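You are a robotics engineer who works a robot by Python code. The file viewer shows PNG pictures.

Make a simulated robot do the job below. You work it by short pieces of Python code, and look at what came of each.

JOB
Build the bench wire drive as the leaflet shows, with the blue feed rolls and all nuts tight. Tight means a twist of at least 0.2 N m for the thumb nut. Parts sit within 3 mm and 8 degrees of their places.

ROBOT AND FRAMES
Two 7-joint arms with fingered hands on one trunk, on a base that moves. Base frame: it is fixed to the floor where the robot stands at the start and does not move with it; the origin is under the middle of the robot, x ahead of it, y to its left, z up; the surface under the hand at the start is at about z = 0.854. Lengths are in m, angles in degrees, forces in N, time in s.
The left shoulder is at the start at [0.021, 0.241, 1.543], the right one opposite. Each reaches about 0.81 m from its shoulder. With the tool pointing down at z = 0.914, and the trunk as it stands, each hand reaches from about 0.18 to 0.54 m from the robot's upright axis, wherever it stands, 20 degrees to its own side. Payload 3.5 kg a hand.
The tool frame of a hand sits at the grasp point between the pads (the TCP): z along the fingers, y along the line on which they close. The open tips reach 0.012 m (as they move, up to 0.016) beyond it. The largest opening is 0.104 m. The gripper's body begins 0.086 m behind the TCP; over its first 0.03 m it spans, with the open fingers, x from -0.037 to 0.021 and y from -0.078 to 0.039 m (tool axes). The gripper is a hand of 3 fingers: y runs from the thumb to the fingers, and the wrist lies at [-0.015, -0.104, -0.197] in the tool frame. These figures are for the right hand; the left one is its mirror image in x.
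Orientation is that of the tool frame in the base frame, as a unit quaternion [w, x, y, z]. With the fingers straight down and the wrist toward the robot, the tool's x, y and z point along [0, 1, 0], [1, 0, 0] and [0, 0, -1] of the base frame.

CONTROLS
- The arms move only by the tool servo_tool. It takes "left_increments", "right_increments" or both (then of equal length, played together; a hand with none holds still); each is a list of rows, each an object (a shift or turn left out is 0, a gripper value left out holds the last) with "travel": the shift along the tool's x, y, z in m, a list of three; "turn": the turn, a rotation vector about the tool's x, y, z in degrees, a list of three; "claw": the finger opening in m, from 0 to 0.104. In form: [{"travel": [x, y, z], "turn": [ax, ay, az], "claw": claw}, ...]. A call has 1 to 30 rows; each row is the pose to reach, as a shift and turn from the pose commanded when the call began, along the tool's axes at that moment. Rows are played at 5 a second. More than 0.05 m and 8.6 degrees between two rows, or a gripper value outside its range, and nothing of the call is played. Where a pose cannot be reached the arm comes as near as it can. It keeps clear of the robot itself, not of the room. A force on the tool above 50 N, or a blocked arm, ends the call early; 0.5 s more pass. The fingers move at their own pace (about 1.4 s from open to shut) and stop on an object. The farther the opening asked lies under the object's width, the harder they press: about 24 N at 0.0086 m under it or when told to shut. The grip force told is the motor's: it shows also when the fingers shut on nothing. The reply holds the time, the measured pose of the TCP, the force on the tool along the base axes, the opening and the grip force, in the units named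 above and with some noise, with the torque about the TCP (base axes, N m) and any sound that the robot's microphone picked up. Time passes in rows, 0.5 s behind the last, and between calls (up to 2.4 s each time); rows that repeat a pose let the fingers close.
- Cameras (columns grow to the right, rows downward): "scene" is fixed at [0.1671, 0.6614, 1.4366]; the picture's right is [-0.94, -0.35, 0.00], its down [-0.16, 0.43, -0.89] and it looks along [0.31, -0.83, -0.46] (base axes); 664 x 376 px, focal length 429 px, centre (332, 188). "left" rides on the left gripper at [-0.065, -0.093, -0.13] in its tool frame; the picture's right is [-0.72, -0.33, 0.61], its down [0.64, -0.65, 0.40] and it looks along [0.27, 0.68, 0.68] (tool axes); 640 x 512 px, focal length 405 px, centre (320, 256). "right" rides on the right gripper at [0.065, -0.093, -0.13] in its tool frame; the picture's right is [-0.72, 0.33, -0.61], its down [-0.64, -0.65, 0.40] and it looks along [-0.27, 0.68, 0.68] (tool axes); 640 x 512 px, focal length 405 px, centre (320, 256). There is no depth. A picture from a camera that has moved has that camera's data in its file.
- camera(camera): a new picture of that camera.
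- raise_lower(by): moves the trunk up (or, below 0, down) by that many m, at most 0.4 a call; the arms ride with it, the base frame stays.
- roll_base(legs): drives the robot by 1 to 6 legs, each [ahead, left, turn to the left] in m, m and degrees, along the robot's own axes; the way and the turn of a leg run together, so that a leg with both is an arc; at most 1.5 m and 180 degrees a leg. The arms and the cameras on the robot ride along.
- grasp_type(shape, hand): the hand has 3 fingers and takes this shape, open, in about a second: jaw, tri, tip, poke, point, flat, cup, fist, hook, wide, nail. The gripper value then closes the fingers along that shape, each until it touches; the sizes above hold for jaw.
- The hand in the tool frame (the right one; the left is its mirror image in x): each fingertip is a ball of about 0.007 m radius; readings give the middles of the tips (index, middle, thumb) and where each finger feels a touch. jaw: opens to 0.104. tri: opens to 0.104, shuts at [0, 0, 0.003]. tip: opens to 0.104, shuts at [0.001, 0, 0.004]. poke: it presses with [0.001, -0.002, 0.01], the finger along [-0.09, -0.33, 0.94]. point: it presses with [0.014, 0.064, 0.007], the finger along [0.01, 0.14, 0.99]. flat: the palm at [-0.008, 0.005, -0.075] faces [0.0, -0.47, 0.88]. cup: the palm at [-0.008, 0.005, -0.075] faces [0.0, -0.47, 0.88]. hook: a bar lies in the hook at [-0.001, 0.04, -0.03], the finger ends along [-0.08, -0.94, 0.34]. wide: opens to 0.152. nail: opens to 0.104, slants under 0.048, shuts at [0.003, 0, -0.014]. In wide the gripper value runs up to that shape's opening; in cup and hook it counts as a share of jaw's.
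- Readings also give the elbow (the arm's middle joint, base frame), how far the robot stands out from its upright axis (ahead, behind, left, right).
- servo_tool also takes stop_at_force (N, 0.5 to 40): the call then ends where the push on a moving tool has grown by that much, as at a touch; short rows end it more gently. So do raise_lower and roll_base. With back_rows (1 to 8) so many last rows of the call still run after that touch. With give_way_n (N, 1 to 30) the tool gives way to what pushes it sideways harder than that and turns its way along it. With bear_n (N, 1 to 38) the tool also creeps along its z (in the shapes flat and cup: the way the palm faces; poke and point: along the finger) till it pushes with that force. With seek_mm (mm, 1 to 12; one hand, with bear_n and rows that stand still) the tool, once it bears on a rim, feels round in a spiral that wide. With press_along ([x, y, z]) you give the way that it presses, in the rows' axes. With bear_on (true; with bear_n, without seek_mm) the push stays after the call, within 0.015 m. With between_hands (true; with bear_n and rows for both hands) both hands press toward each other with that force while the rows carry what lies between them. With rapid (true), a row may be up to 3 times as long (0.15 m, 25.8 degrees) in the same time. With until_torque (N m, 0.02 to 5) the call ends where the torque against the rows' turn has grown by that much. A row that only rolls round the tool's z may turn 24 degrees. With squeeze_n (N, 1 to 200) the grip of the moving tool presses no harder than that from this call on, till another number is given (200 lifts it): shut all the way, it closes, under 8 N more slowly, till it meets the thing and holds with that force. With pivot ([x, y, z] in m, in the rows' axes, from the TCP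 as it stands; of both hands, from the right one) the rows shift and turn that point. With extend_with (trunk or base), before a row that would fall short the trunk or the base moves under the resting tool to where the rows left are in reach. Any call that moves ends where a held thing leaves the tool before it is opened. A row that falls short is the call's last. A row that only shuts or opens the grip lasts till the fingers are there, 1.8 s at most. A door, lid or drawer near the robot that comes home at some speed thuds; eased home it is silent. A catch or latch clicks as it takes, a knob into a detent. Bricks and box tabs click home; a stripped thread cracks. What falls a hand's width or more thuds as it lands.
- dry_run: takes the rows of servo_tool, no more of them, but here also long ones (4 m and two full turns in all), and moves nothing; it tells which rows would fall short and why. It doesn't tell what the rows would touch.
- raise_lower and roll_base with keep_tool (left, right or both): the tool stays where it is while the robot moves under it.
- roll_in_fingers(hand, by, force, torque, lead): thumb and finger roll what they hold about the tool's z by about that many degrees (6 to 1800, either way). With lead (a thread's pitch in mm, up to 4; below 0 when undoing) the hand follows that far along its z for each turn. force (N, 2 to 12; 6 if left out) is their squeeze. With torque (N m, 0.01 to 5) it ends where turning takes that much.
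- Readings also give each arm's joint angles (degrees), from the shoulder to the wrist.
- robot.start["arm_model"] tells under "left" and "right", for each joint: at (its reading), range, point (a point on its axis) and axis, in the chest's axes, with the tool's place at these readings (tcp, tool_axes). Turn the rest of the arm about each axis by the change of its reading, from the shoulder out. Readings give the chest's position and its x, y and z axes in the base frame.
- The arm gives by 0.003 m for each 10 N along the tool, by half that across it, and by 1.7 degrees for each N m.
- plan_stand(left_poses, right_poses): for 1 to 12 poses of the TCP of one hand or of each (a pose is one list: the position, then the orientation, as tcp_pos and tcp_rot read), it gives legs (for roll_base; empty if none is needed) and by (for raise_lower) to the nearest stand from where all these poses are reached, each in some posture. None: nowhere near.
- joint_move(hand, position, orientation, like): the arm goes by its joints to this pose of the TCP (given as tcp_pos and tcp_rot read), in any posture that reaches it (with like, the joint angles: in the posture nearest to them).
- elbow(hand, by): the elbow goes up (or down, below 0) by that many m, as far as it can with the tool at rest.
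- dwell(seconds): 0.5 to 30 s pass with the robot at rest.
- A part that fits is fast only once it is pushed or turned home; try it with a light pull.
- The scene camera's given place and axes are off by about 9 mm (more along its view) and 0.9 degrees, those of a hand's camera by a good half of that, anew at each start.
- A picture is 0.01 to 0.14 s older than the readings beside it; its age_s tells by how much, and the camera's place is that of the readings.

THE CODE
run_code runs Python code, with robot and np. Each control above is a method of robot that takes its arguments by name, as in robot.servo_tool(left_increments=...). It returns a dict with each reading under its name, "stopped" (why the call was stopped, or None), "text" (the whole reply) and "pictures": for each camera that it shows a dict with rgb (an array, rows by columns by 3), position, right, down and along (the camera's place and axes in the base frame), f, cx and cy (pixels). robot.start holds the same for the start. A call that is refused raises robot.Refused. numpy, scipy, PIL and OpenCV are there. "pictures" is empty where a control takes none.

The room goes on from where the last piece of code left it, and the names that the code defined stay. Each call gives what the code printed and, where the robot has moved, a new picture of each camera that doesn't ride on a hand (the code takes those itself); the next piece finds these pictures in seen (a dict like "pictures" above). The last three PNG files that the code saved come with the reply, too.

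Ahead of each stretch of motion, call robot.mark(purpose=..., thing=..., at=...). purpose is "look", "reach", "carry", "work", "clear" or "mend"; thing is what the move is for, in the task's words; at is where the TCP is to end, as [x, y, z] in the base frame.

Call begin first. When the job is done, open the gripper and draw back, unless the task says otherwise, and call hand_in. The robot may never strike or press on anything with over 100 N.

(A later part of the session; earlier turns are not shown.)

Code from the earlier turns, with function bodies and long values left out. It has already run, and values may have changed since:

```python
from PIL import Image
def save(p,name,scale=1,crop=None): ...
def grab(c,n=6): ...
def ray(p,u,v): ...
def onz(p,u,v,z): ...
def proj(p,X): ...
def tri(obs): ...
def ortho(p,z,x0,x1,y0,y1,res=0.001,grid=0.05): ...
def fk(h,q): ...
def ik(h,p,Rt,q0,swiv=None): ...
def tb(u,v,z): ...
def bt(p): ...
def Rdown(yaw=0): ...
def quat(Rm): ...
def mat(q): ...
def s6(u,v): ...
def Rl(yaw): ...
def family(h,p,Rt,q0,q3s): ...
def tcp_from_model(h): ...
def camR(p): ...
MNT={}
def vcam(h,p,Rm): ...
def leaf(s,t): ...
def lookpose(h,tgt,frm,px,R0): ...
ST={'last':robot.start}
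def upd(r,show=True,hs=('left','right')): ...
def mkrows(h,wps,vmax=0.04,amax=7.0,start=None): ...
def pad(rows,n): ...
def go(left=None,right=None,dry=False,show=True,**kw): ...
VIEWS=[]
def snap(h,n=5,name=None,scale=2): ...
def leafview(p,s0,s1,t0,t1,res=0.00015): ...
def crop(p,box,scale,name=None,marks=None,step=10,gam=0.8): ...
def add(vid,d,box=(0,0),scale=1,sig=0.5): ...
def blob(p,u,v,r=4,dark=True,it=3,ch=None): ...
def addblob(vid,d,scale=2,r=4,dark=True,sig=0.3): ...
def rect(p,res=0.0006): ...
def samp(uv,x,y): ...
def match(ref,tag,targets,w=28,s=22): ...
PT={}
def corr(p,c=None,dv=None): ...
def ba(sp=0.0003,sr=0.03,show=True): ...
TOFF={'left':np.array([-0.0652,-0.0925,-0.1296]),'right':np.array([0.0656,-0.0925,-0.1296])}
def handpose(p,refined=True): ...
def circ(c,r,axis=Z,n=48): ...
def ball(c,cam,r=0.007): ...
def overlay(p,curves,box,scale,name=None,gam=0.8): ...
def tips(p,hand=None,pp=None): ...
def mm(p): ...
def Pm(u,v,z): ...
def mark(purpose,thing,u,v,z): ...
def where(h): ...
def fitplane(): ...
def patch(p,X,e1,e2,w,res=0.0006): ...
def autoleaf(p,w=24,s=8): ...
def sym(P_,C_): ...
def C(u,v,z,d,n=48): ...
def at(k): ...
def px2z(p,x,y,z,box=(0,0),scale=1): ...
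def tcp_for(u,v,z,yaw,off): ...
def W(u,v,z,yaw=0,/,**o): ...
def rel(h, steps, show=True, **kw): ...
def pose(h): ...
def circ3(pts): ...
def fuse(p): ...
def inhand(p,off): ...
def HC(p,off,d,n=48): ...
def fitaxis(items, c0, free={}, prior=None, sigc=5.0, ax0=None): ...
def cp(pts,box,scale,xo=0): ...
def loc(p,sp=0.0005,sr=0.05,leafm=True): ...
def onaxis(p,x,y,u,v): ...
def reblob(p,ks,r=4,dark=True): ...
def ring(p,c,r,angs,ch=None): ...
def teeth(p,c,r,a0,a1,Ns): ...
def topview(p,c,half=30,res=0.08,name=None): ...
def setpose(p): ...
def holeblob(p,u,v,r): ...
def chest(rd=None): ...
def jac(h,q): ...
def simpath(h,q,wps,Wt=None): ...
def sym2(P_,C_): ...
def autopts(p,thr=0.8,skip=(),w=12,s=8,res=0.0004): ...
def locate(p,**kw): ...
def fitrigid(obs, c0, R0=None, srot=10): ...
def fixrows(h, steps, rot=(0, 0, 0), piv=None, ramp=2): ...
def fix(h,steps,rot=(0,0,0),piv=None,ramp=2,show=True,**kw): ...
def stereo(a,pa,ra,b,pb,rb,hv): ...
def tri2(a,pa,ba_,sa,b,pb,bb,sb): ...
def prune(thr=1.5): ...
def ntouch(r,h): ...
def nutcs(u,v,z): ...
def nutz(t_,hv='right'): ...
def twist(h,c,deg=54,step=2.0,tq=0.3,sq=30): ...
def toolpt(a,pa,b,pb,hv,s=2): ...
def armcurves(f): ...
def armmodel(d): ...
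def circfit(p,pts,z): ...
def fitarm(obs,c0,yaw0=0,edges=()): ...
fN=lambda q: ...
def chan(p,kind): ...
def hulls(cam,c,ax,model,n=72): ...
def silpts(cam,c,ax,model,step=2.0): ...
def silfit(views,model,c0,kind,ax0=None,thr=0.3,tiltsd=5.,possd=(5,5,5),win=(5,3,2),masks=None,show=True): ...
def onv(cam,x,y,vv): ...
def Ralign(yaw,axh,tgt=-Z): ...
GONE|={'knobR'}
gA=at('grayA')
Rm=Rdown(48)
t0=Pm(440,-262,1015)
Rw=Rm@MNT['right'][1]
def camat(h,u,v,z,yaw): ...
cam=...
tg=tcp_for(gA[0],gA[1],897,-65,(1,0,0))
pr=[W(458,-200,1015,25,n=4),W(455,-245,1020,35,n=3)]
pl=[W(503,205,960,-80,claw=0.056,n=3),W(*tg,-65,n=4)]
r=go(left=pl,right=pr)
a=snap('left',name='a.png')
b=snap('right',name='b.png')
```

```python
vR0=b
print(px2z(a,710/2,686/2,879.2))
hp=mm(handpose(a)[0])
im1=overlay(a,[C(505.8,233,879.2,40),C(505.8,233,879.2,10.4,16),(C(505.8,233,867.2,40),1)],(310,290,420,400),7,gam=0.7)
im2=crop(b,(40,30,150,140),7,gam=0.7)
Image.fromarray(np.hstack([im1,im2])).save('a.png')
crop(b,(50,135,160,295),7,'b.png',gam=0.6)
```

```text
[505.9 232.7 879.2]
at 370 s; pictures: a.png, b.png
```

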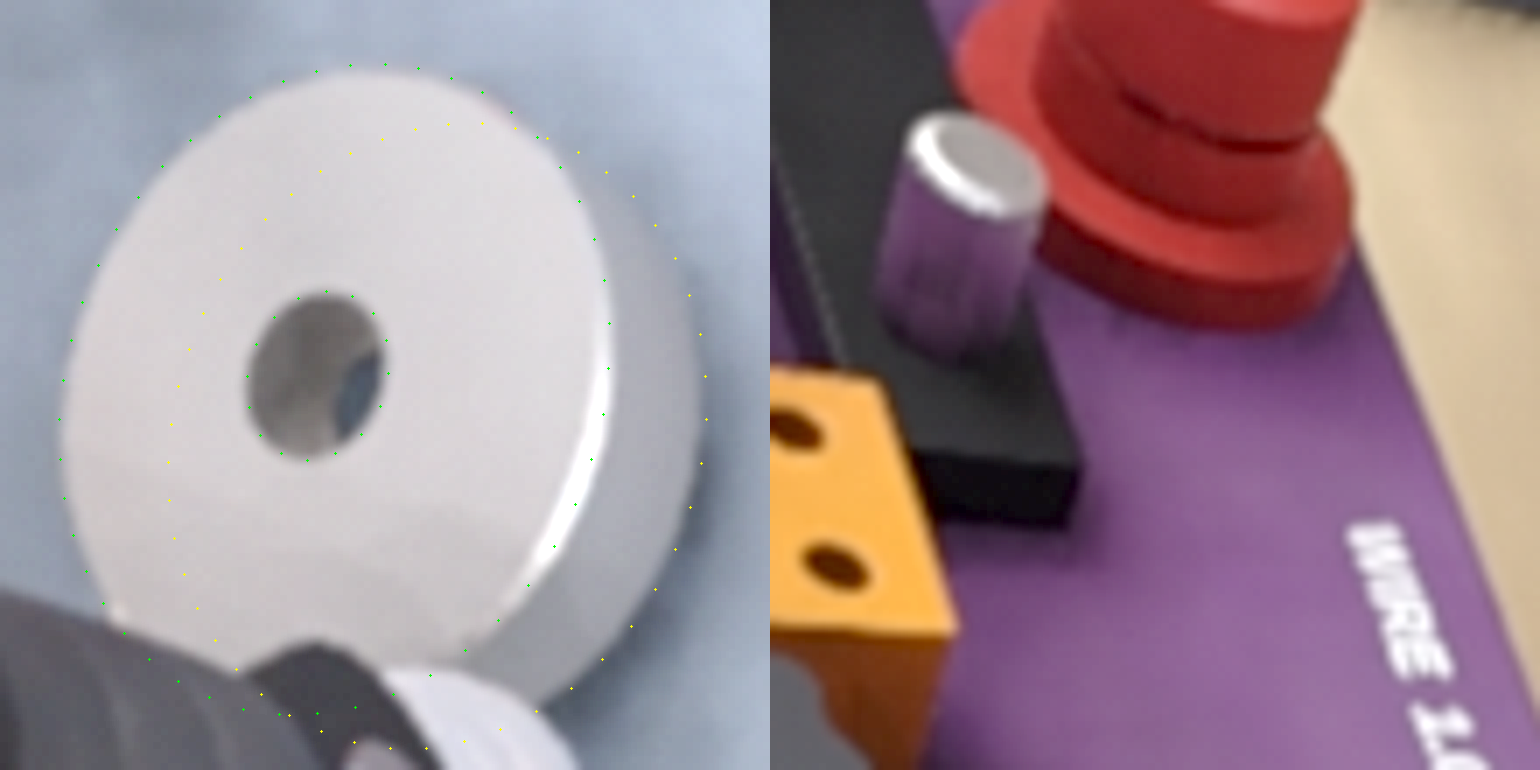

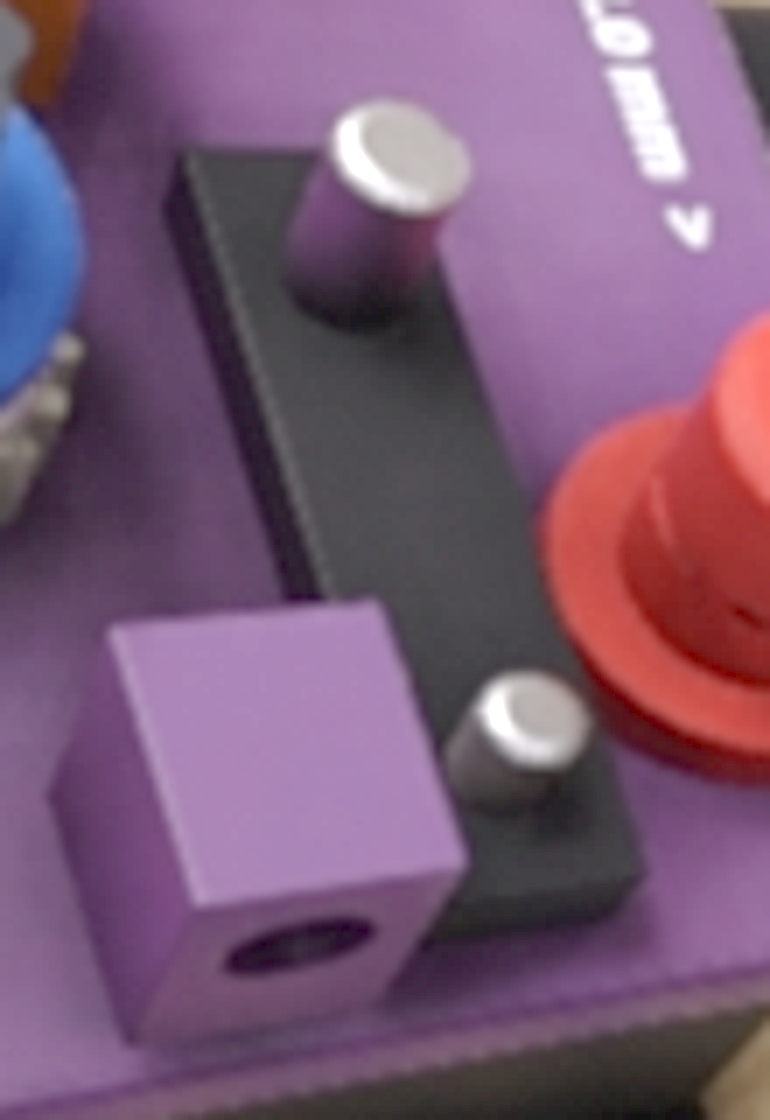

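```python
for k,obs in {'pinA':[(152,(400,157),(50,135),7),(145,(636,613),(0,180),3.6),(123,(376,1107),(0,100),3),(131,(593,191),(0,0),2),(97,(888,236),(0,0),2)],'pinB':[(152,(207,165),(40,30),7),(145,(133,95),(0,180),3.6),(133,(1006,785),(95,320),6),(131,(657,249),(0,0),2)]}.items():
    X,e=tri([(corr(VIEWS[i]),*cp([q],bx,s)[0]) for i,q,bx,s in obs]); PT[k]=X; print(k,mm(X),e)
    for i,q,bx,s in obs: add(i,{k:q},bx,s)
def onv(cam,x,y,vv):
    d=bt(ray(cam,x,y)); o=bt(cam['position'])*1000; return (o+d*(vv-o[1])/d[1]).round(1)
for vv in (-169,-169.5): print('boreR',onv(corr(b),*cp([(300,945)],(50,135),7)[0],vv))
GONE|={'grayA'}
t_=tcp_for(505.9,232.7,879.0,-65,(1,0,0)); setpose(a)
r=go(left=[W(t_[0],t_[1],888,-65,n=1),W(*t_,-65,n=2)],stop_at_force=5)
if r['stopped'] is None:
    r=rel('left',[(0,0,0,0.0),(0,0,0),(0,0,0)],squeeze_n=12)
    if ntouch(r,'left')==3:
        mark('carry','gray roll',437.2,-108.8,943)
        r=rel('left',[(0,0,3),(0,0,10),(0,0,25)])
a=snap('left'); locate(a); print(mm(handpose(a)[0]))
crop(a,(270,270,410,410),7,'a.png',gam=0.7)
```

```text
pinA [ 437.2 -109.   949.6] [array([-0.4, -0. ]), array([-0.9,  0.4]), array([-0.1, -0.9]), array([-0. ,  0.7]), array([-0.6, -0.8])]
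pinB [437.5 -37.3 949.9] [array([0.1, 0.1]), array([0.1, 0.2]), array([ 0.2, -0.5]), array([ 0.2, -0.2])]
boreR [ 415.7 -169.   936.9]
boreR [ 415.3 -169.5  938.3]
t 370.8 stopped: None
  left [0.5041 0.2321 0.8783] yaw -65.0 z [-0.003  0.001 -1.   ] F [-0.1 -0.6 -0.1] M [-0.01, 0.0, 0.01] open 0.0546 grip 0.0 q [41.4, 35.5, -49.5, 64.8, 84.3, -55.0, -59.8] elb [0.213 0.398 1.149]
  extra {"left joints allow a turn about the tool's z of": [40.0, -180.0], 'stops so far': 1}
t 372.8 stopped: None
  left [0.5041 0.2325 0.8783] yaw -64.9 z [-0.003  0.001 -1.   ] F [ 0.3 -0.4 -0.3] M [0.0, 0.01, -0.02] open 0.032 grip 8.5 q [41.4, 35.6, -49.5, 64.8, 84.3, -54.9, -59.8] elb [0.213 0.398 1.149]
  extra {'left_mean force': [-0.32, -0.1, -0.04], 'left_touch': [[-0.0049, 0.0177, 0.0038], [0.0091, 0.0169, 0.004], [0.0009, -0.0213, 0.0029]], 'right_mean force': [0.15, -0.04, 0.01], "left joints allow a turn about the tool's z of": [40.0, -180.0], 'stops so far': 1}
t 373.9 stopped: None
  left [0.5033 0.2321 0.9025] yaw -64.9 z [-0.003  0.003 -1.   ] F [ 0.  -0.4 -0.6] M [0.02, 0.01, -0.04] open 0.0303 grip 12.3 q [42.2, 38.1, -49.2, 70.2, 83.4, -56.8, -55.3] elb [0.21  0.408 1.161]
  extra {'left_touch': [[-0.0058, 0.0188, 0.0051], [0.0103, 0.0176, 0.0045], [-0.0002, -0.0209, 0.0028]], "left joints allow a turn about the tool's z of": [50.0, -190.0], 'stops so far': 1}
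view 153 left
leaf matches 153 5
loc 153 5 [-0.32 -0.38 -0.16] [ 0.012 -0.015  0.037] rms 0.07 []
[504.9 232.7 903.3]
at 374 s; pictures: scene, a.png
```

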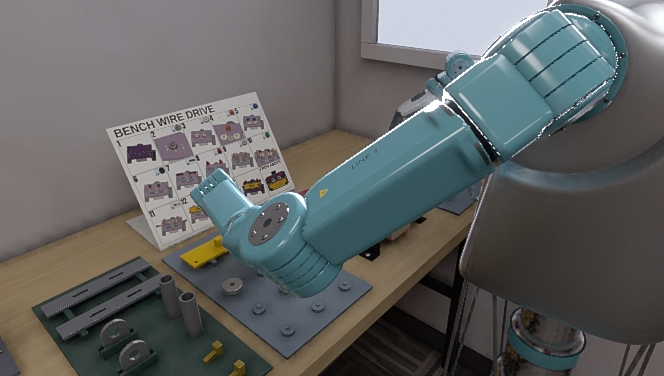

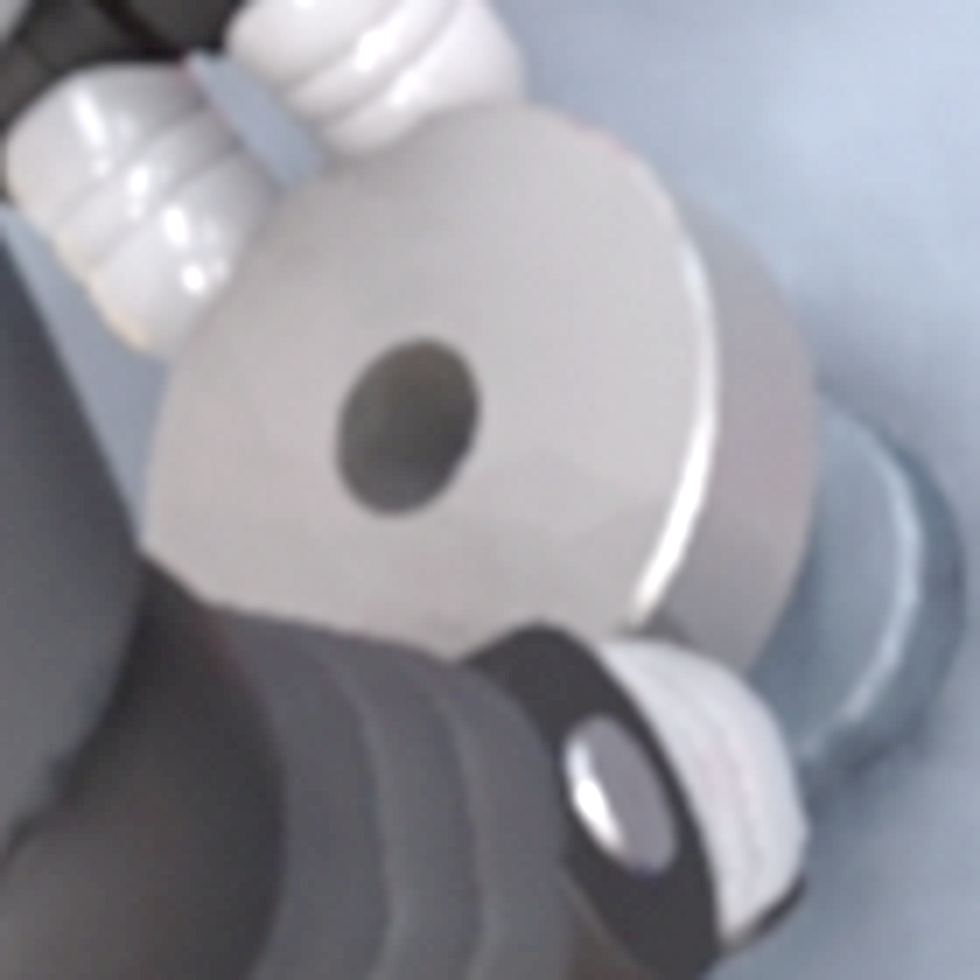

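```python
bx=(270,270); hp=mm(handpose(a)[0])
cG,aG,dG=fitaxis([(a,cp([(407,427)],bx,7),0,0),(a,cp([(530,103),(620,150),(690,240),(712,380),(690,510),(640,610),(145,500),(180,350),(290,200),(420,120)],bx,7),0.3,'D'),(a,cp([(790,290),(817,420),(800,560),(760,660)],bx,7),11.5,'D')],Pm(hp[0]+1,hp[1],hp[2]),free={'D':(39.7,0.3)},prior=lambda c,ax,d:[(c[2]*1000-hp[2])/0.6])
t0,Rm=handpose(a); offG=Rm.T@(cG-t0)*1000; print(offG.round(2),(Rm.T@aG).round(3))
pA=at('pinA'); tg=tcp_for(pA[0],pA[1],968,-100,offG); print(tg)
path=[W(495,170,970,-72),W(470,40,1000,-86),W(tg[0]+5,tg[1]+35,992,-98,v=0.03),W(tg[0],tg[1]+4,978,-100,n=1),W(*tg,-100,n=2)]
for w,o in zip(path,simpath('left',ST['last']['left_joint angles'],path)): print(mm(w[0]),o)
setpose(a); r=go(left=path)
a=snap('left',name='a.png'); b=snap('right',name='b.png'); locate(a); locate(b); print(mm(handpose(a)[0]))
```

```text
c [505.6 233.6 903.5] axis [ 0.007  0.046 -0.999] tilt 2.7 {'D': 39.87} sd [0.31 0.4  0.58] [0.7 0.8] rms 0.64
[ 1.09 -0.5  -0.21] [ 0.027 -0.037  0.999]
[ 436.1 -109.3  967.8]
[495. 170. 970.] (array([ 47.7,  37.1, -51.6,  82.4,  80.2, -63.9, -44.7]), array([ 229.9,  405. , 1174.9]))
[ 470.   40. 1000.] (array([ 54.3,  22.6, -57.9,  82.7,  76.8, -69.3, -41.3]), array([ 272.6,  334.2, 1175.1]))
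[441.1 -74.3 992. ] (array([ 57.4,   5.1, -63.6,  70.5,  75.5, -69.6, -46.6]), array([ 291.9,  242.1, 1177.6]))
[ 436.1 -105.3  978. ] (array([ 57.6,  -0.8, -64.9,  63.1,  75.2, -67.9, -50. ]), array([ 290.6,  210.4, 1178.6]))
[ 436.1 -109.3  967.8] (array([ 57. ,  -2. , -65.2,  60.7,  75. , -66.7, -51.4]), array([ 288.4,  204.3, 1176.5]))
t 377.2 stopped: None
  left [ 0.4351 -0.1099  0.9673] yaw -100.0 z [ 0.006 -0.003 -1.   ] F [-0.5  0.5 -1.2] M [0.03, 0.02, 0.0] open 0.0305 grip 12.5 q [57.3, -1.4, -66.0, 61.5, 75.5, -66.1, -51.1] elb [0.291 0.203 1.175]
  extra {'left_touch': [[-0.0044, 0.0168, 0.0039], [0.0103, 0.0165, 0.0043], [0.001, -0.0209, 0.003]], "left joints allow a turn about the tool's z of": [30.0, -110.0], 'stops so far': 1}
view 154 left
view 155 right
leaf matches 154 0
loc 154 3 [ 0.22 -0.59  0.05] [0.015 0.007 0.01 ] rms 0.19 [('nR', [0.4, -0.1]), ('oh1', [-0.2, -0.1]), ('oh2', [-0.1, 0.1])]
leaf matches 155 42
loc 155 50 [-0.3   0.43 -0.48] [-0.056 -0.038  0.083] rms 0.29 [('bR2', [-0.2, 1.2]), ('bR3', [-0.6, -1.1]), ('bR4', [1.1, 1.6]), ('pivR', [-0.4, -0.7]), ('scr2', [-0.6, -0.3]), ('oh1', [0.2, -0.1]), ('oh2', [0.0, -0.2]), ('pinB', [-0.0, -0.1])]
[ 435.9 -109.3  967.5]
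at 377 s; pictures: scene, a.png, b.png
```

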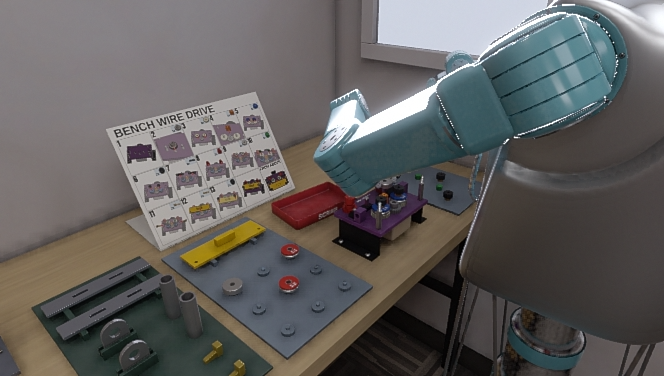

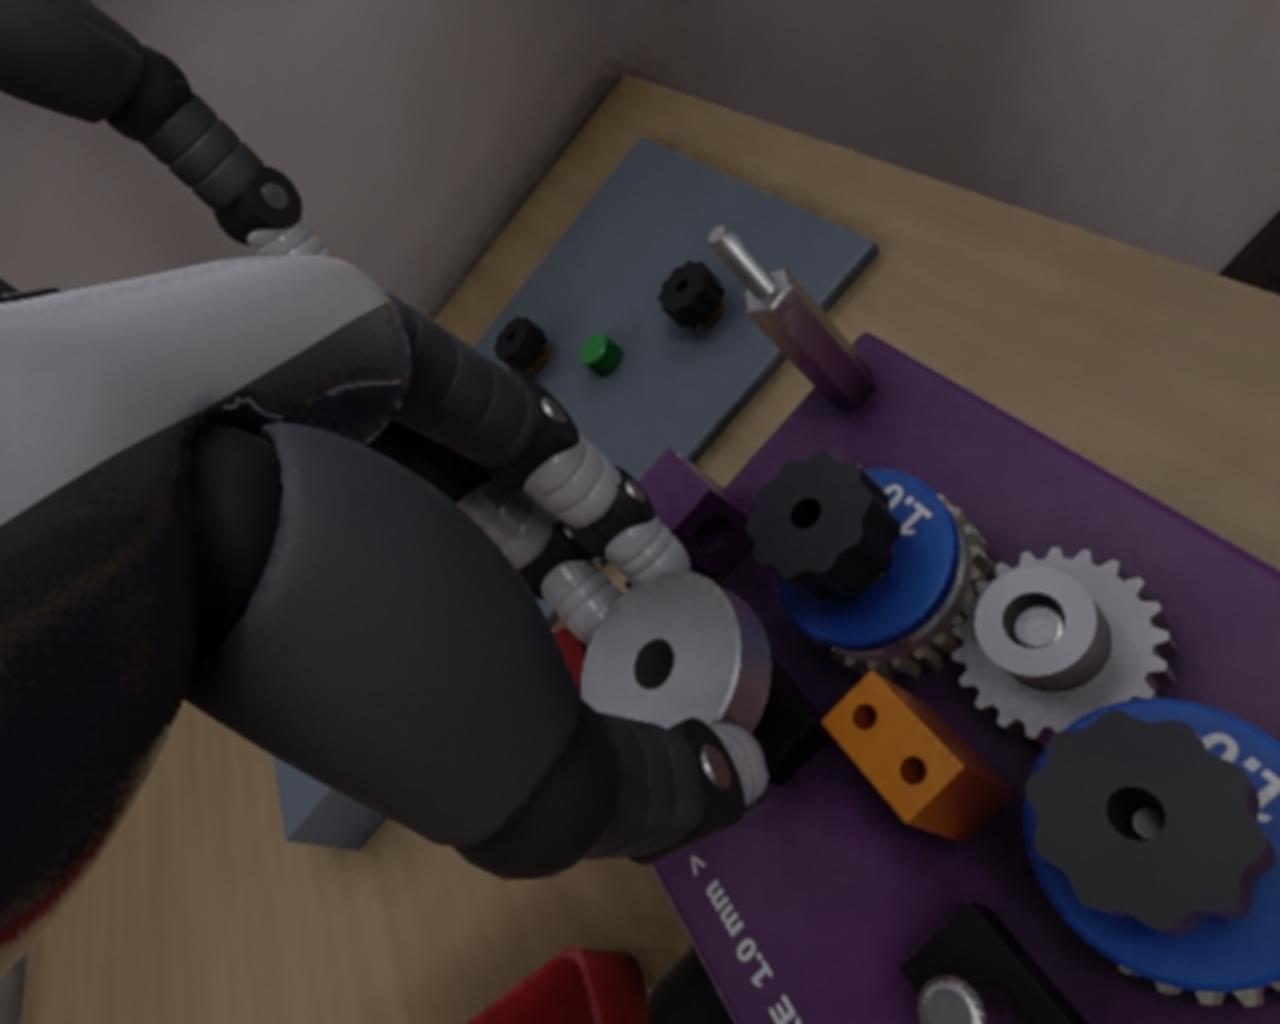

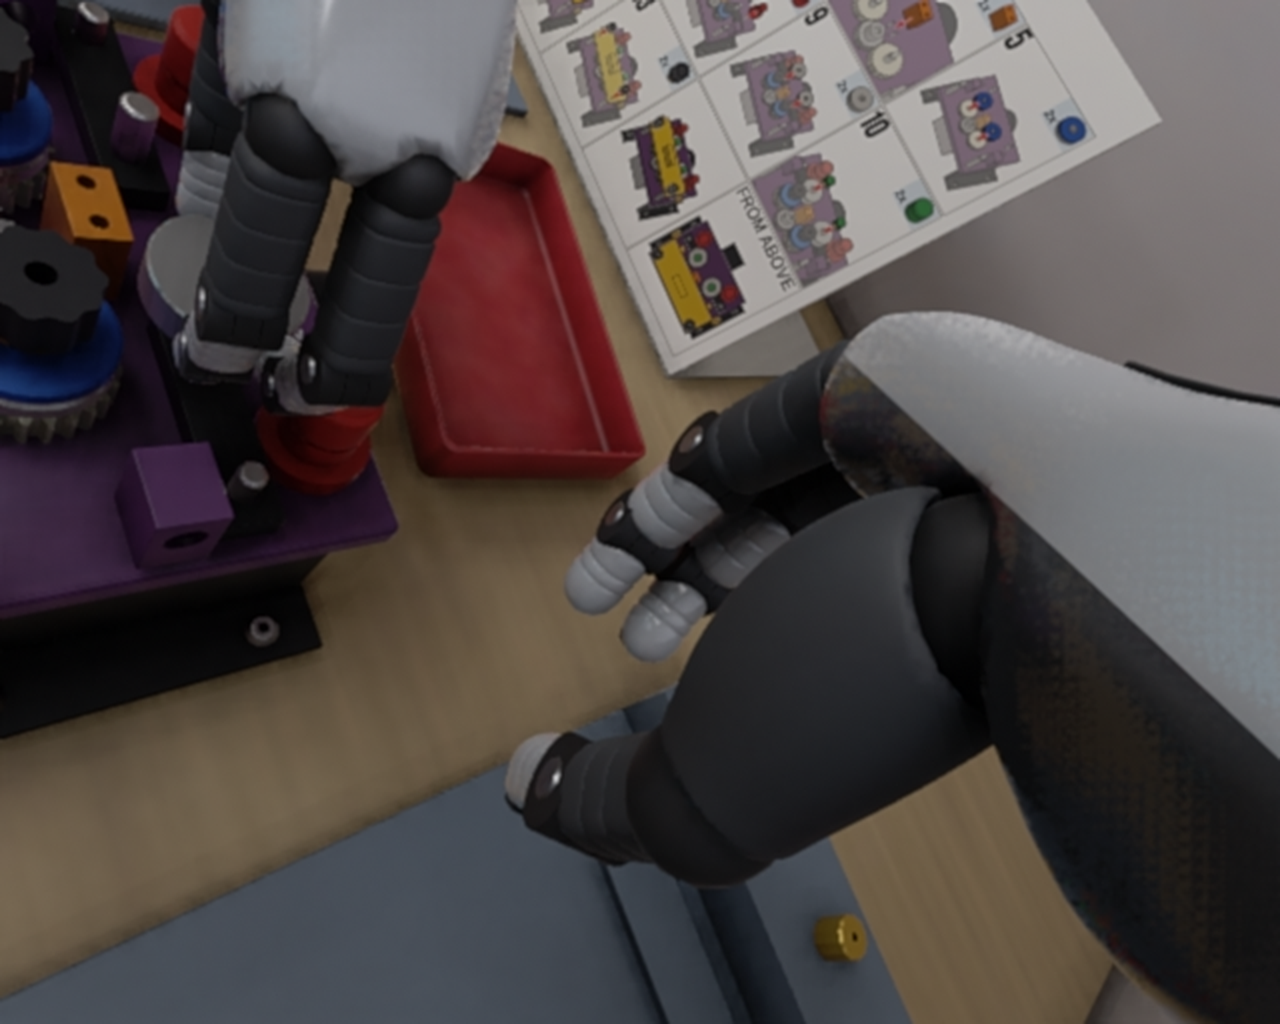

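```python
add(a['id'],{'nL':(1136,812),'studR':(719,236),'bR4':(671,449),'pinB':(951,1009)},(0,0),2,sig=0.7); loc(a); print(mm(handpose(a)[0]))
Image.fromarray(np.hstack([crop(a,(280,275,400,395),7,gam=0.7),crop(b,(55,90,175,210),7,gam=0.6)])).save('a.png')
```

```text
leaf matches 154 0
loc 154 7 [ 0.14 -0.55 -0.02] [0.017 0.014 0.008] rms 0.61 [('nR', [0.5, -0.1]), ('oh1', [-0.0, -0.2]), ('oh2', [0.0, -0.1]), ('nL', [-0.8, 0.5]), ('studR', [-0.4, 0.1]), ('bR4', [0.1, 0.3]), ('pinB', [-0.3, 1.9])]
[ 436.  -109.2  967.6]
at 377 s; pictures: a.png
```

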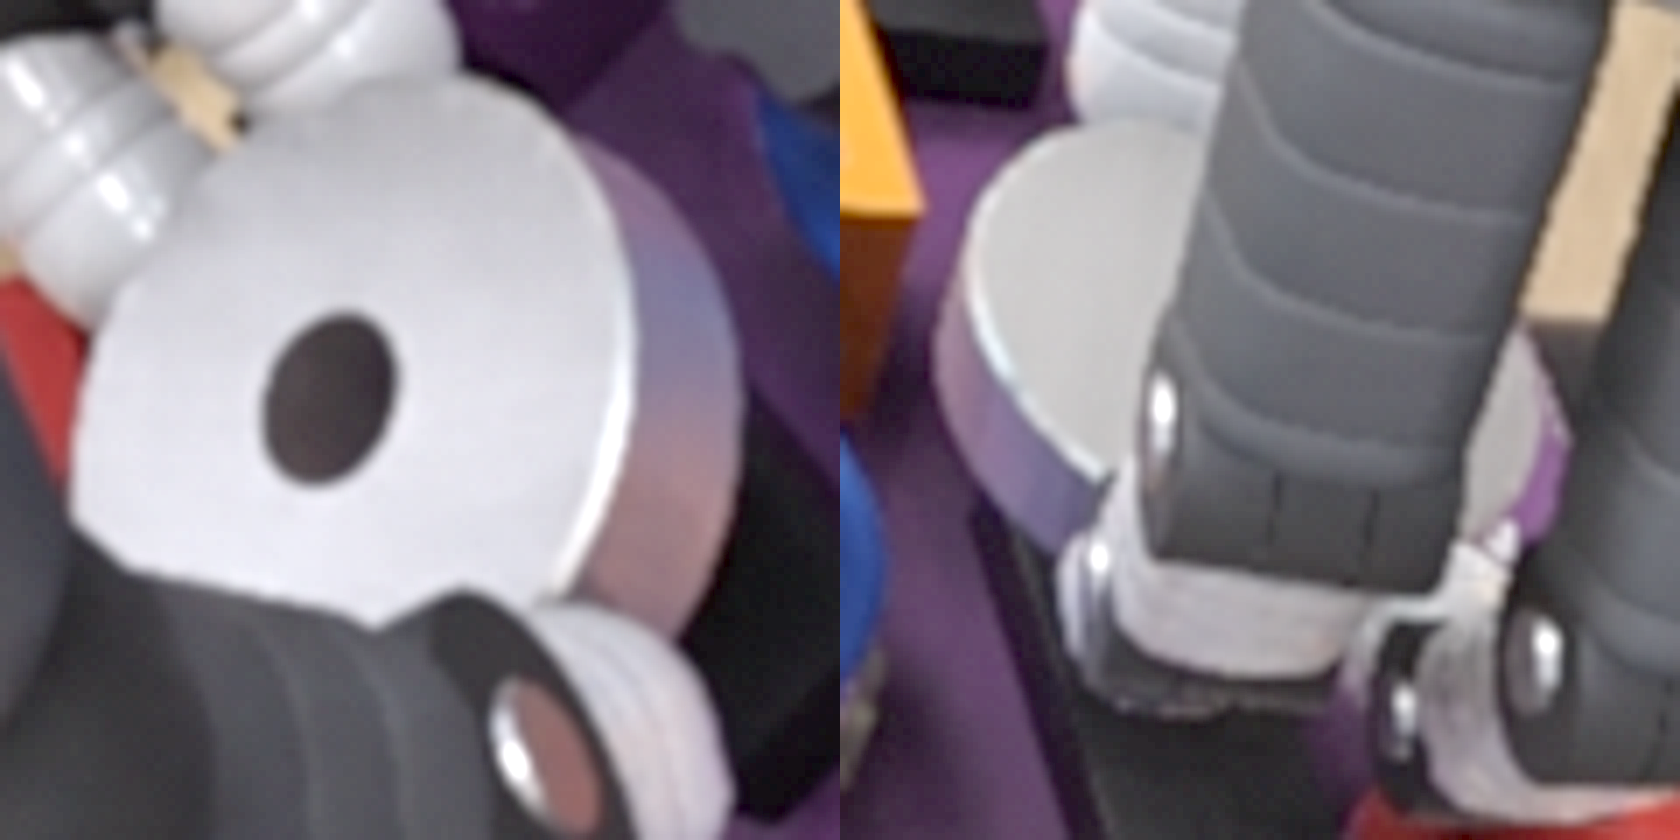

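```python
ba_,bb_=(280,275),(55,90)
itA=[(a,cp([(331,401)],ba_,7),0,0),(a,cp([(460,72),(545,115),(605,195),(635,330),(622,460),(575,585),(70,490),(85,360),(135,255),(260,125),(370,78)],ba_,7),0.6,'D'),(a,cp([(690,215),(735,330),(743,440),(720,570)],ba_,7),11.4,'D')]
itB=[(b,cp([(1170,124),(1090,124),(1010,165),(968,250),(985,335),(1030,415),(1100,478),(1528,335),(1545,410),(1520,490)],bb_,7,840),0.6,'D'),(b,cp([(935,370),(955,450),(1010,520)],bb_,7,840),11.4,'D')]
cG,aG,dG=fitaxis(itA+itB,Pm(437.2,-109,968),free={'D':(39.8,0.3)})
print('bottom',mm(cG+aG*0.012),at('pinA')); t0,Rm=handpose(a); print((Rm.T@(cG-t0)*1000).round(2))
```

```text
c [ 437.9 -109.   967.8] axis [-0.006 -0.007 -1.   ] tilt 0.5 {'D': 40.41} sd [0.11 0.13 0.16] [0.7 0.5] rms 0.97
bottom [ 437.8 -109.1  955.8] [ 437.2435 -108.9527  949.5665]
[ 1.83 -0.51 -0.12]
at 377 s; pictures: none, as the robot has not moved
```

```python
r=rel('left',[(-0.5,0.1,-d) for d in (2,4.5,6.5,9,13,17,20.5,23,24.5,25.5,26.5)],stop_at_force=3)
a=snap('left'); b=snap('right'); locate(a); locate(b); hp=mm(handpose(a)[0]); print(hp)
cs=[C(437.2,-108.95,943.3,40),(C(437.2,-108.95,931.3,40),1),(C(437.2,-108.95,949.8,10,16),2)]
Image.fromarray(np.hstack([overlay(a,cs,(280,275,400,395),7,gam=0.7),overlay(b,cs,(45,110,165,230),7,gam=0.6)])).save('a.png')
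```

```text
t 379.6 stopped: None
  left [ 0.4355 -0.11    0.9428] yaw -99.9 z [ 0.006 -0.001 -1.   ] F [-0.5  0.7  2.6] M [0.01, 0.06, -0.01] open 0.0308 grip 12.0 q [59.3, -1.3, -74.2, 57.4, 82.6, -59.4, -53.7] elb [0.293 0.205 1.182]
  extra {'left_touch': [[-0.005, 0.0184, 0.0061], [0.0094, 0.0169, 0.0038], [0.0, -0.0212, 0.0029]], "left joints allow a turn about the tool's z of": [20.0, -110.0], 'stops so far': 1}
view 156 left
view 157 right
leaf matches 156 0
loc 156 3 [ 0.26 -0.27  0.01] [-0.026 -0.016 -0.021] rms 0.60 [('bR4', [-0.4, 1.0]), ('studR', [1.0, -0.3]), ('nL', [0.1, -0.1])]
leaf matches 157 42
loc 157 49 [-0.31  0.48 -0.52] [-0.026 -0.005  0.076] rms 0.30 [('bR2', [-0.3, -0.5]), ('bR3', [-1.0, -1.7]), ('bR4', [1.0, 1.8]), ('scr2', [-0.3, -0.3]), ('oh1', [0.1, -0.0]), ('oh2', [-0.2, -0.1]), ('pinB', [-0.1, 0.2])]
[ 435.3 -109.5  942.7]
at 380 s; pictures: scene, a.png
```

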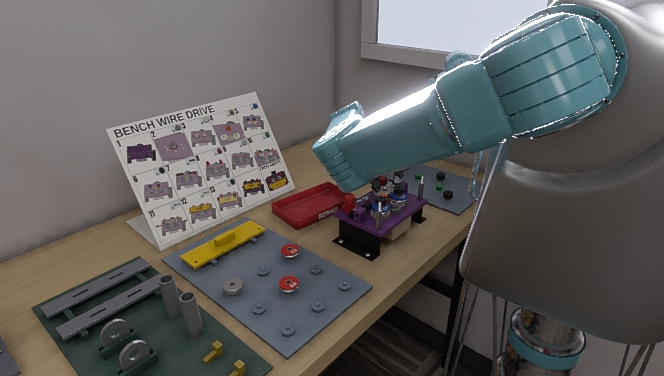

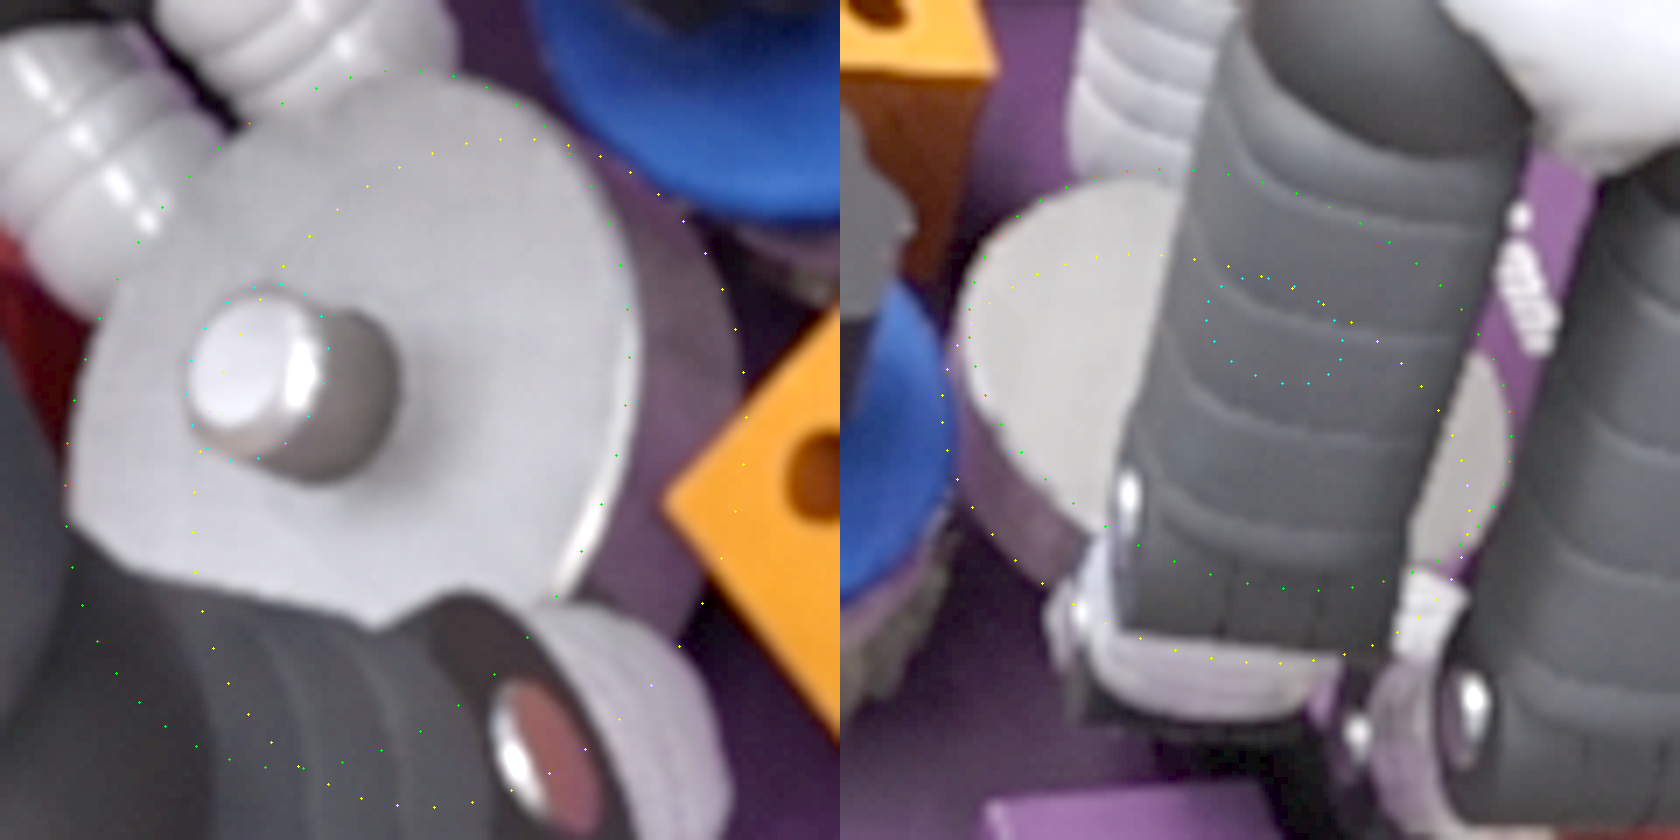

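```python
GONE|={'pinA'}
mark('clear','gray roll',435.3,-109,985)
r=rel('left',[(0,1,1.5,0.042),(0,1,1.5,0.042),(0,1,16,0.042),(0,1,44,0.042)])
gB=at('grayB'); tg=tcp_for(gB[0],gB[1],897,-55,(1.3,0,0)); mark('reach','gray roll',tg[0],tg[1],879)
path=[W(455,-20,1005,-90,claw=0.056),W(490,180,990,-70),W(504,290,935,-58),W(*tg,-55,v=0.025)]
for w,o in zip(path,simpath('left',ST['last']['left_joint angles'],path)): print(mm(w[0]),o)
```

```text
t 380.9 stopped: None
  left [ 0.4347 -0.108   0.9861] yaw -99.9 z [ 0.006 -0.001 -1.   ] F [-0.8 -0.3  0.4] M [0.0, 0.01, -0.03] open 0.0419 grip 0.0 q [62.4, 1.2, -72.8, 64.6, 82.1, -63.2, -47.6] elb [0.299 0.218 1.195]
  extra {"left joints allow a turn about the tool's z of": [30.0, -130.0], 'stops so far': 1}
[ 455.  -20. 1005.] (array([ 61.8,  17.2, -69.9,  80.1,  81.1, -63.4, -37.7]), array([ 296.5,  303.9, 1198.1]))
[490. 180. 990.] (array([ 54.8,  43.7, -62.1,  87.2,  86.3, -58.2, -39.5]), array([ 231.5,  431. , 1207.5]))
[504. 290. 935.] (array([ 47.5,  49.7, -58.2,  75.1,  92.9, -51.2, -50.5]), array([ 198.8,  455.1, 1200.5]))
[505.8 310.4 897. ] (array([ 44.5,  47.3, -57.3,  67.2,  95.1, -48.1, -56.5]), array([ 197.3,  446.2, 1186.2]))
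at 381 s; pictures: scene
```

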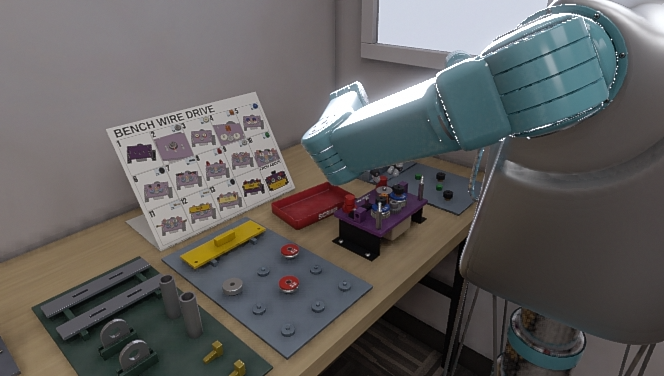

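```python
r=go(left=path)
a=snap('left',name='a.png'); locate(a); hp=mm(handpose(a)[0]); print(hp)
q=proj(corr(a),PT['grayB']); h_=blob(a,q[0],q[1],14); print(q,h_,px2z(a,h_[0],h_[1],879.2))
b=snap('right',name='b.png')
```

```text
t 384.3 stopped: None
  left [0.5042 0.3096 0.8975] yaw -55.2 z [ 0.    -0.004 -1.   ] F [ 0.7 -0.6  0.8] M [0.02, 0.03, 0.0] open 0.0555 grip 0.1 q [43.8, 47.2, -55.9, 67.2, 94.9, -48.9, -57.0] elb [0.198 0.448 1.183]
  extra {"left joints allow a turn about the tool's z of": [40.0, -20.0], 'stops so far': 1}
view 158 left
leaf matches 158 26
loc 158 26 [0.04 0.28 0.39] [-0.029  0.013 -0.028] rms 0.10 []
[504.9 310.4 897.3]
[351.8489 342.6997] (np.float64(352.47984610479403), np.float64(342.964730663144)) [506.3 311.3 879.2]
view 159 right
at 384 s; pictures: scene, a.png, b.png
```

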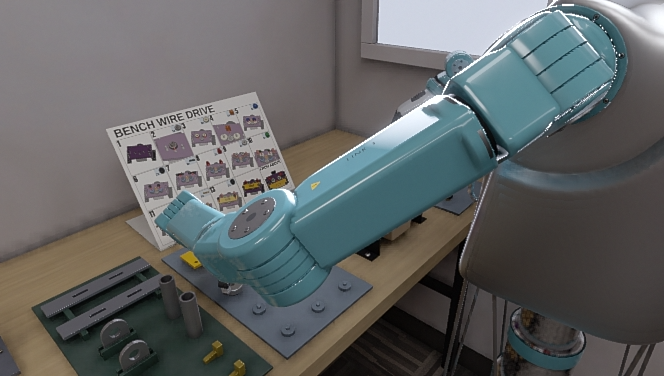

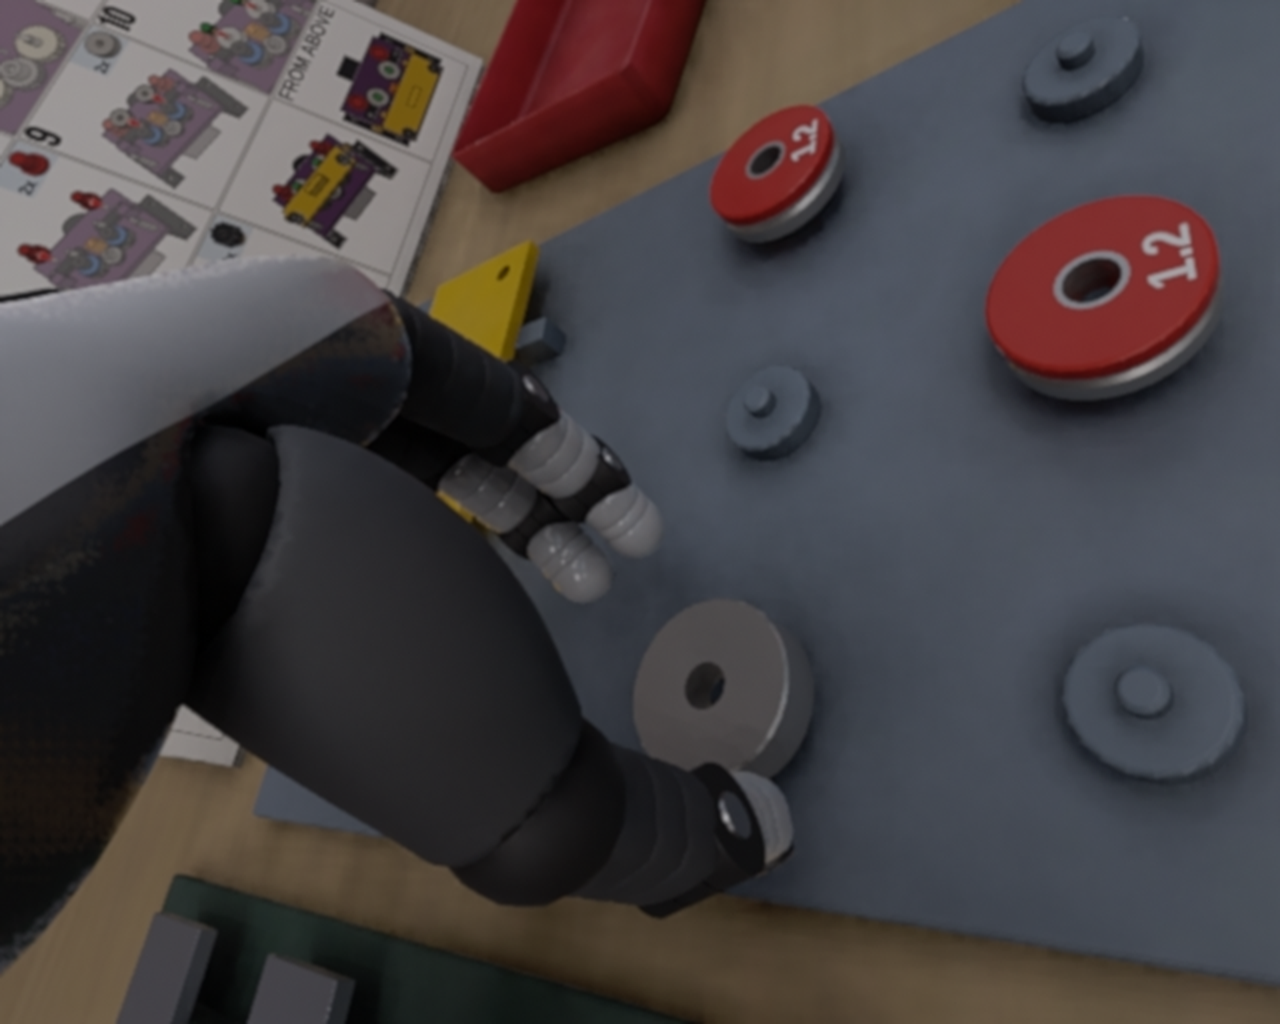

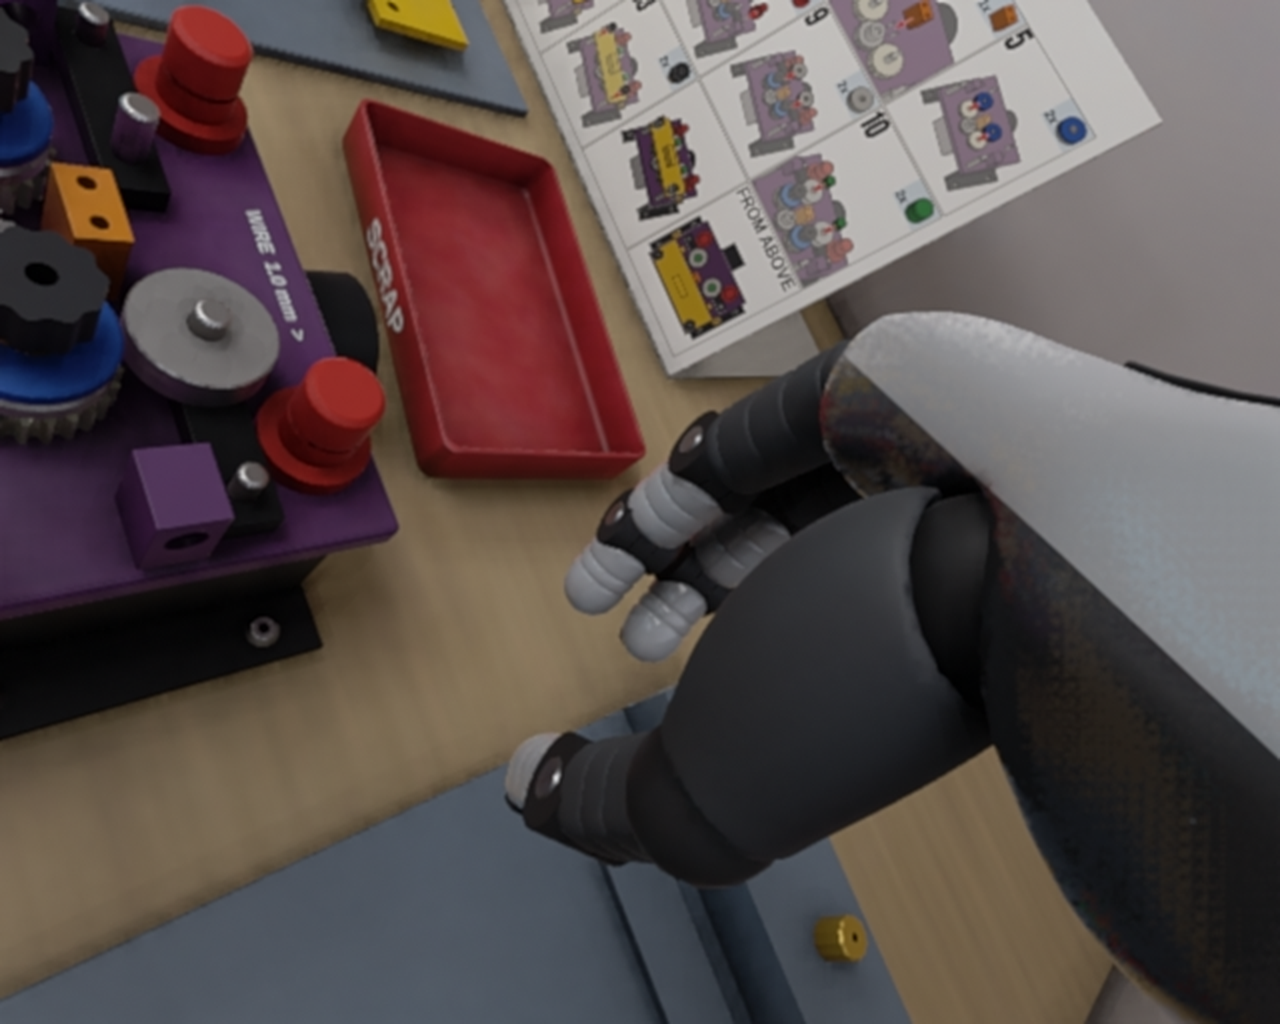

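```python
GONE|={'grayB'}
t_=tcp_for(506.5,311.2,879.0,-55,(1.5,-0.3,0)); setpose(a)
r=go(left=[W(t_[0],t_[1],888,-55,n=1),W(*t_,-55,n=2)],stop_at_force=5)
ok=False
if r['stopped'] is None:
    r=rel('left',[(0,0,0,0.0),(0,0,0),(0,0,0)],squeeze_n=12)
    ok=ntouch(r,'left')==3
if ok:
    pB=at('pinB'); tg=tcp_for(pB[0],pB[1],967,-72,(1.8,-0.5,0)); c0=mm(pose('left')[0])
    mark('carry','gray roll',tg[0],tg[1],943)
    r=go(left=[W(c0[0],c0[1],c0[2]+4,-55,n=1),W(c0[0],c0[1],c0[2]+16,-55,n=1),W(500,280,940,-57),W(485,150,990,-64),W(455,30,1000,-70),W(tg[0]+2,tg[1]+10,984,-72,v=0.03),W(*tg,-72,n=2)])
a=snap('left',name='b.png'); b=snap('right'); locate(a); locate(b); print(mm(handpose(a)[0]))
Image.fromarray(np.hstack([crop(a,(280,275,400,395),7,gam=0.7),crop(b,(15,0,135,120),7,gam=0.6)])).save('a.png')
```

```text
t 385.4 stopped: None
  left [0.5049 0.3075 0.8791] yaw -54.8 z [-0.005  0.002 -1.   ] F [-0.4  0.3  0. ] M [0.02, 0.0, 0.03] open 0.0555 grip 0.0 q [43.1, 44.8, -55.9, 63.5, 94.7, -47.9, -58.9] elb [0.199 0.435 1.177]
  extra {"left joints allow a turn about the tool's z of": [30.0, -20.0], 'stops so far': 1}
t 387.2 stopped: None
  left [0.5051 0.3073 0.8794] yaw -54.8 z [-0.005  0.002 -1.   ] F [ 0.3 -0.2 -0.5] M [0.01, 0.07, -0.02] open 0.0304 grip 12.1 q [43.1, 44.9, -55.9, 63.6, 94.6, -47.9, -58.8] elb [0.199 0.435 1.177]
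  extra {'left_mean force': [-0.16, 0.05, 0.03], 'left_touch': [[-0.0038, 0.0168, 0.004], [0.0107, 0.0182, 0.0043], [0.0009, -0.0202, 0.0031]], 'right_mean force': [0.0, -0.05, 0.1], "left joints allow a turn about the tool's z of": [30.0, -20.0], 'stops so far': 1}
t 391.0 stopped: None
  left [ 0.436  -0.0378  0.9636] yaw -71.7 z [ 0.006  0.    -1.   ] F [-0.1 -0.6 -1.4] M [-0.01, 0.01, -0.03] open 0.0305 grip 12.1 q [55.1, 18.0, -73.3, 88.6, 59.4, -55.2, -8.5] elb [0.278 0.307 1.17 ]
  extra {'left_touch': [[-0.0042, 0.0168, 0.0033], [0.0123, 0.0177, 0.0044], [0.0009, -0.0205, 0.0031]], "left joints allow a turn about the tool's z of": [80.0, -120.0], 'stops so far': 1}
view 160 left
view 161 right
leaf matches 160 2
loc 160 14 [-0.29 -0.71 -0.08] [-0.042  0.    -0.016] rms 0.84 [('bL3', [1.0, 1.6]), ('bL4', [-0.1, 0.1]), ('bR1', [1.2, 0.1]), ('bR3', [-0.5, 0.1]), ('bR4', [-2.9, 1.7]), ('pivL', [-0.8, -1.1]), ('pivR', [0.4, -0.7]), ('tubeB', [0.3, 0.2]), ('nL', [0.2, -0.0]), ('nR', [-0.1, -0.2]), ('oh1', [-0.1, -0.3]), ('oh2', [0.2, 0.0])]
leaf matches 161 42
loc 161 49 [-0.32  0.4  -0.55] [-0.068 -0.036  0.08 ] rms 0.27 [('bR2', [-0.6, 1.0]), ('bR3', [-0.5, -0.5]), ('bR4', [1.0, 1.7]), ('pivR', [-0.0, -0.6]), ('scr2', [-0.5, -0.4]), ('oh1', [-0.0, -0.0]), ('oh2', [-0.0, -0.2])]
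[436.2 -37.8 964.1]
at 391 s; pictures: scene, b.png, a.png
```

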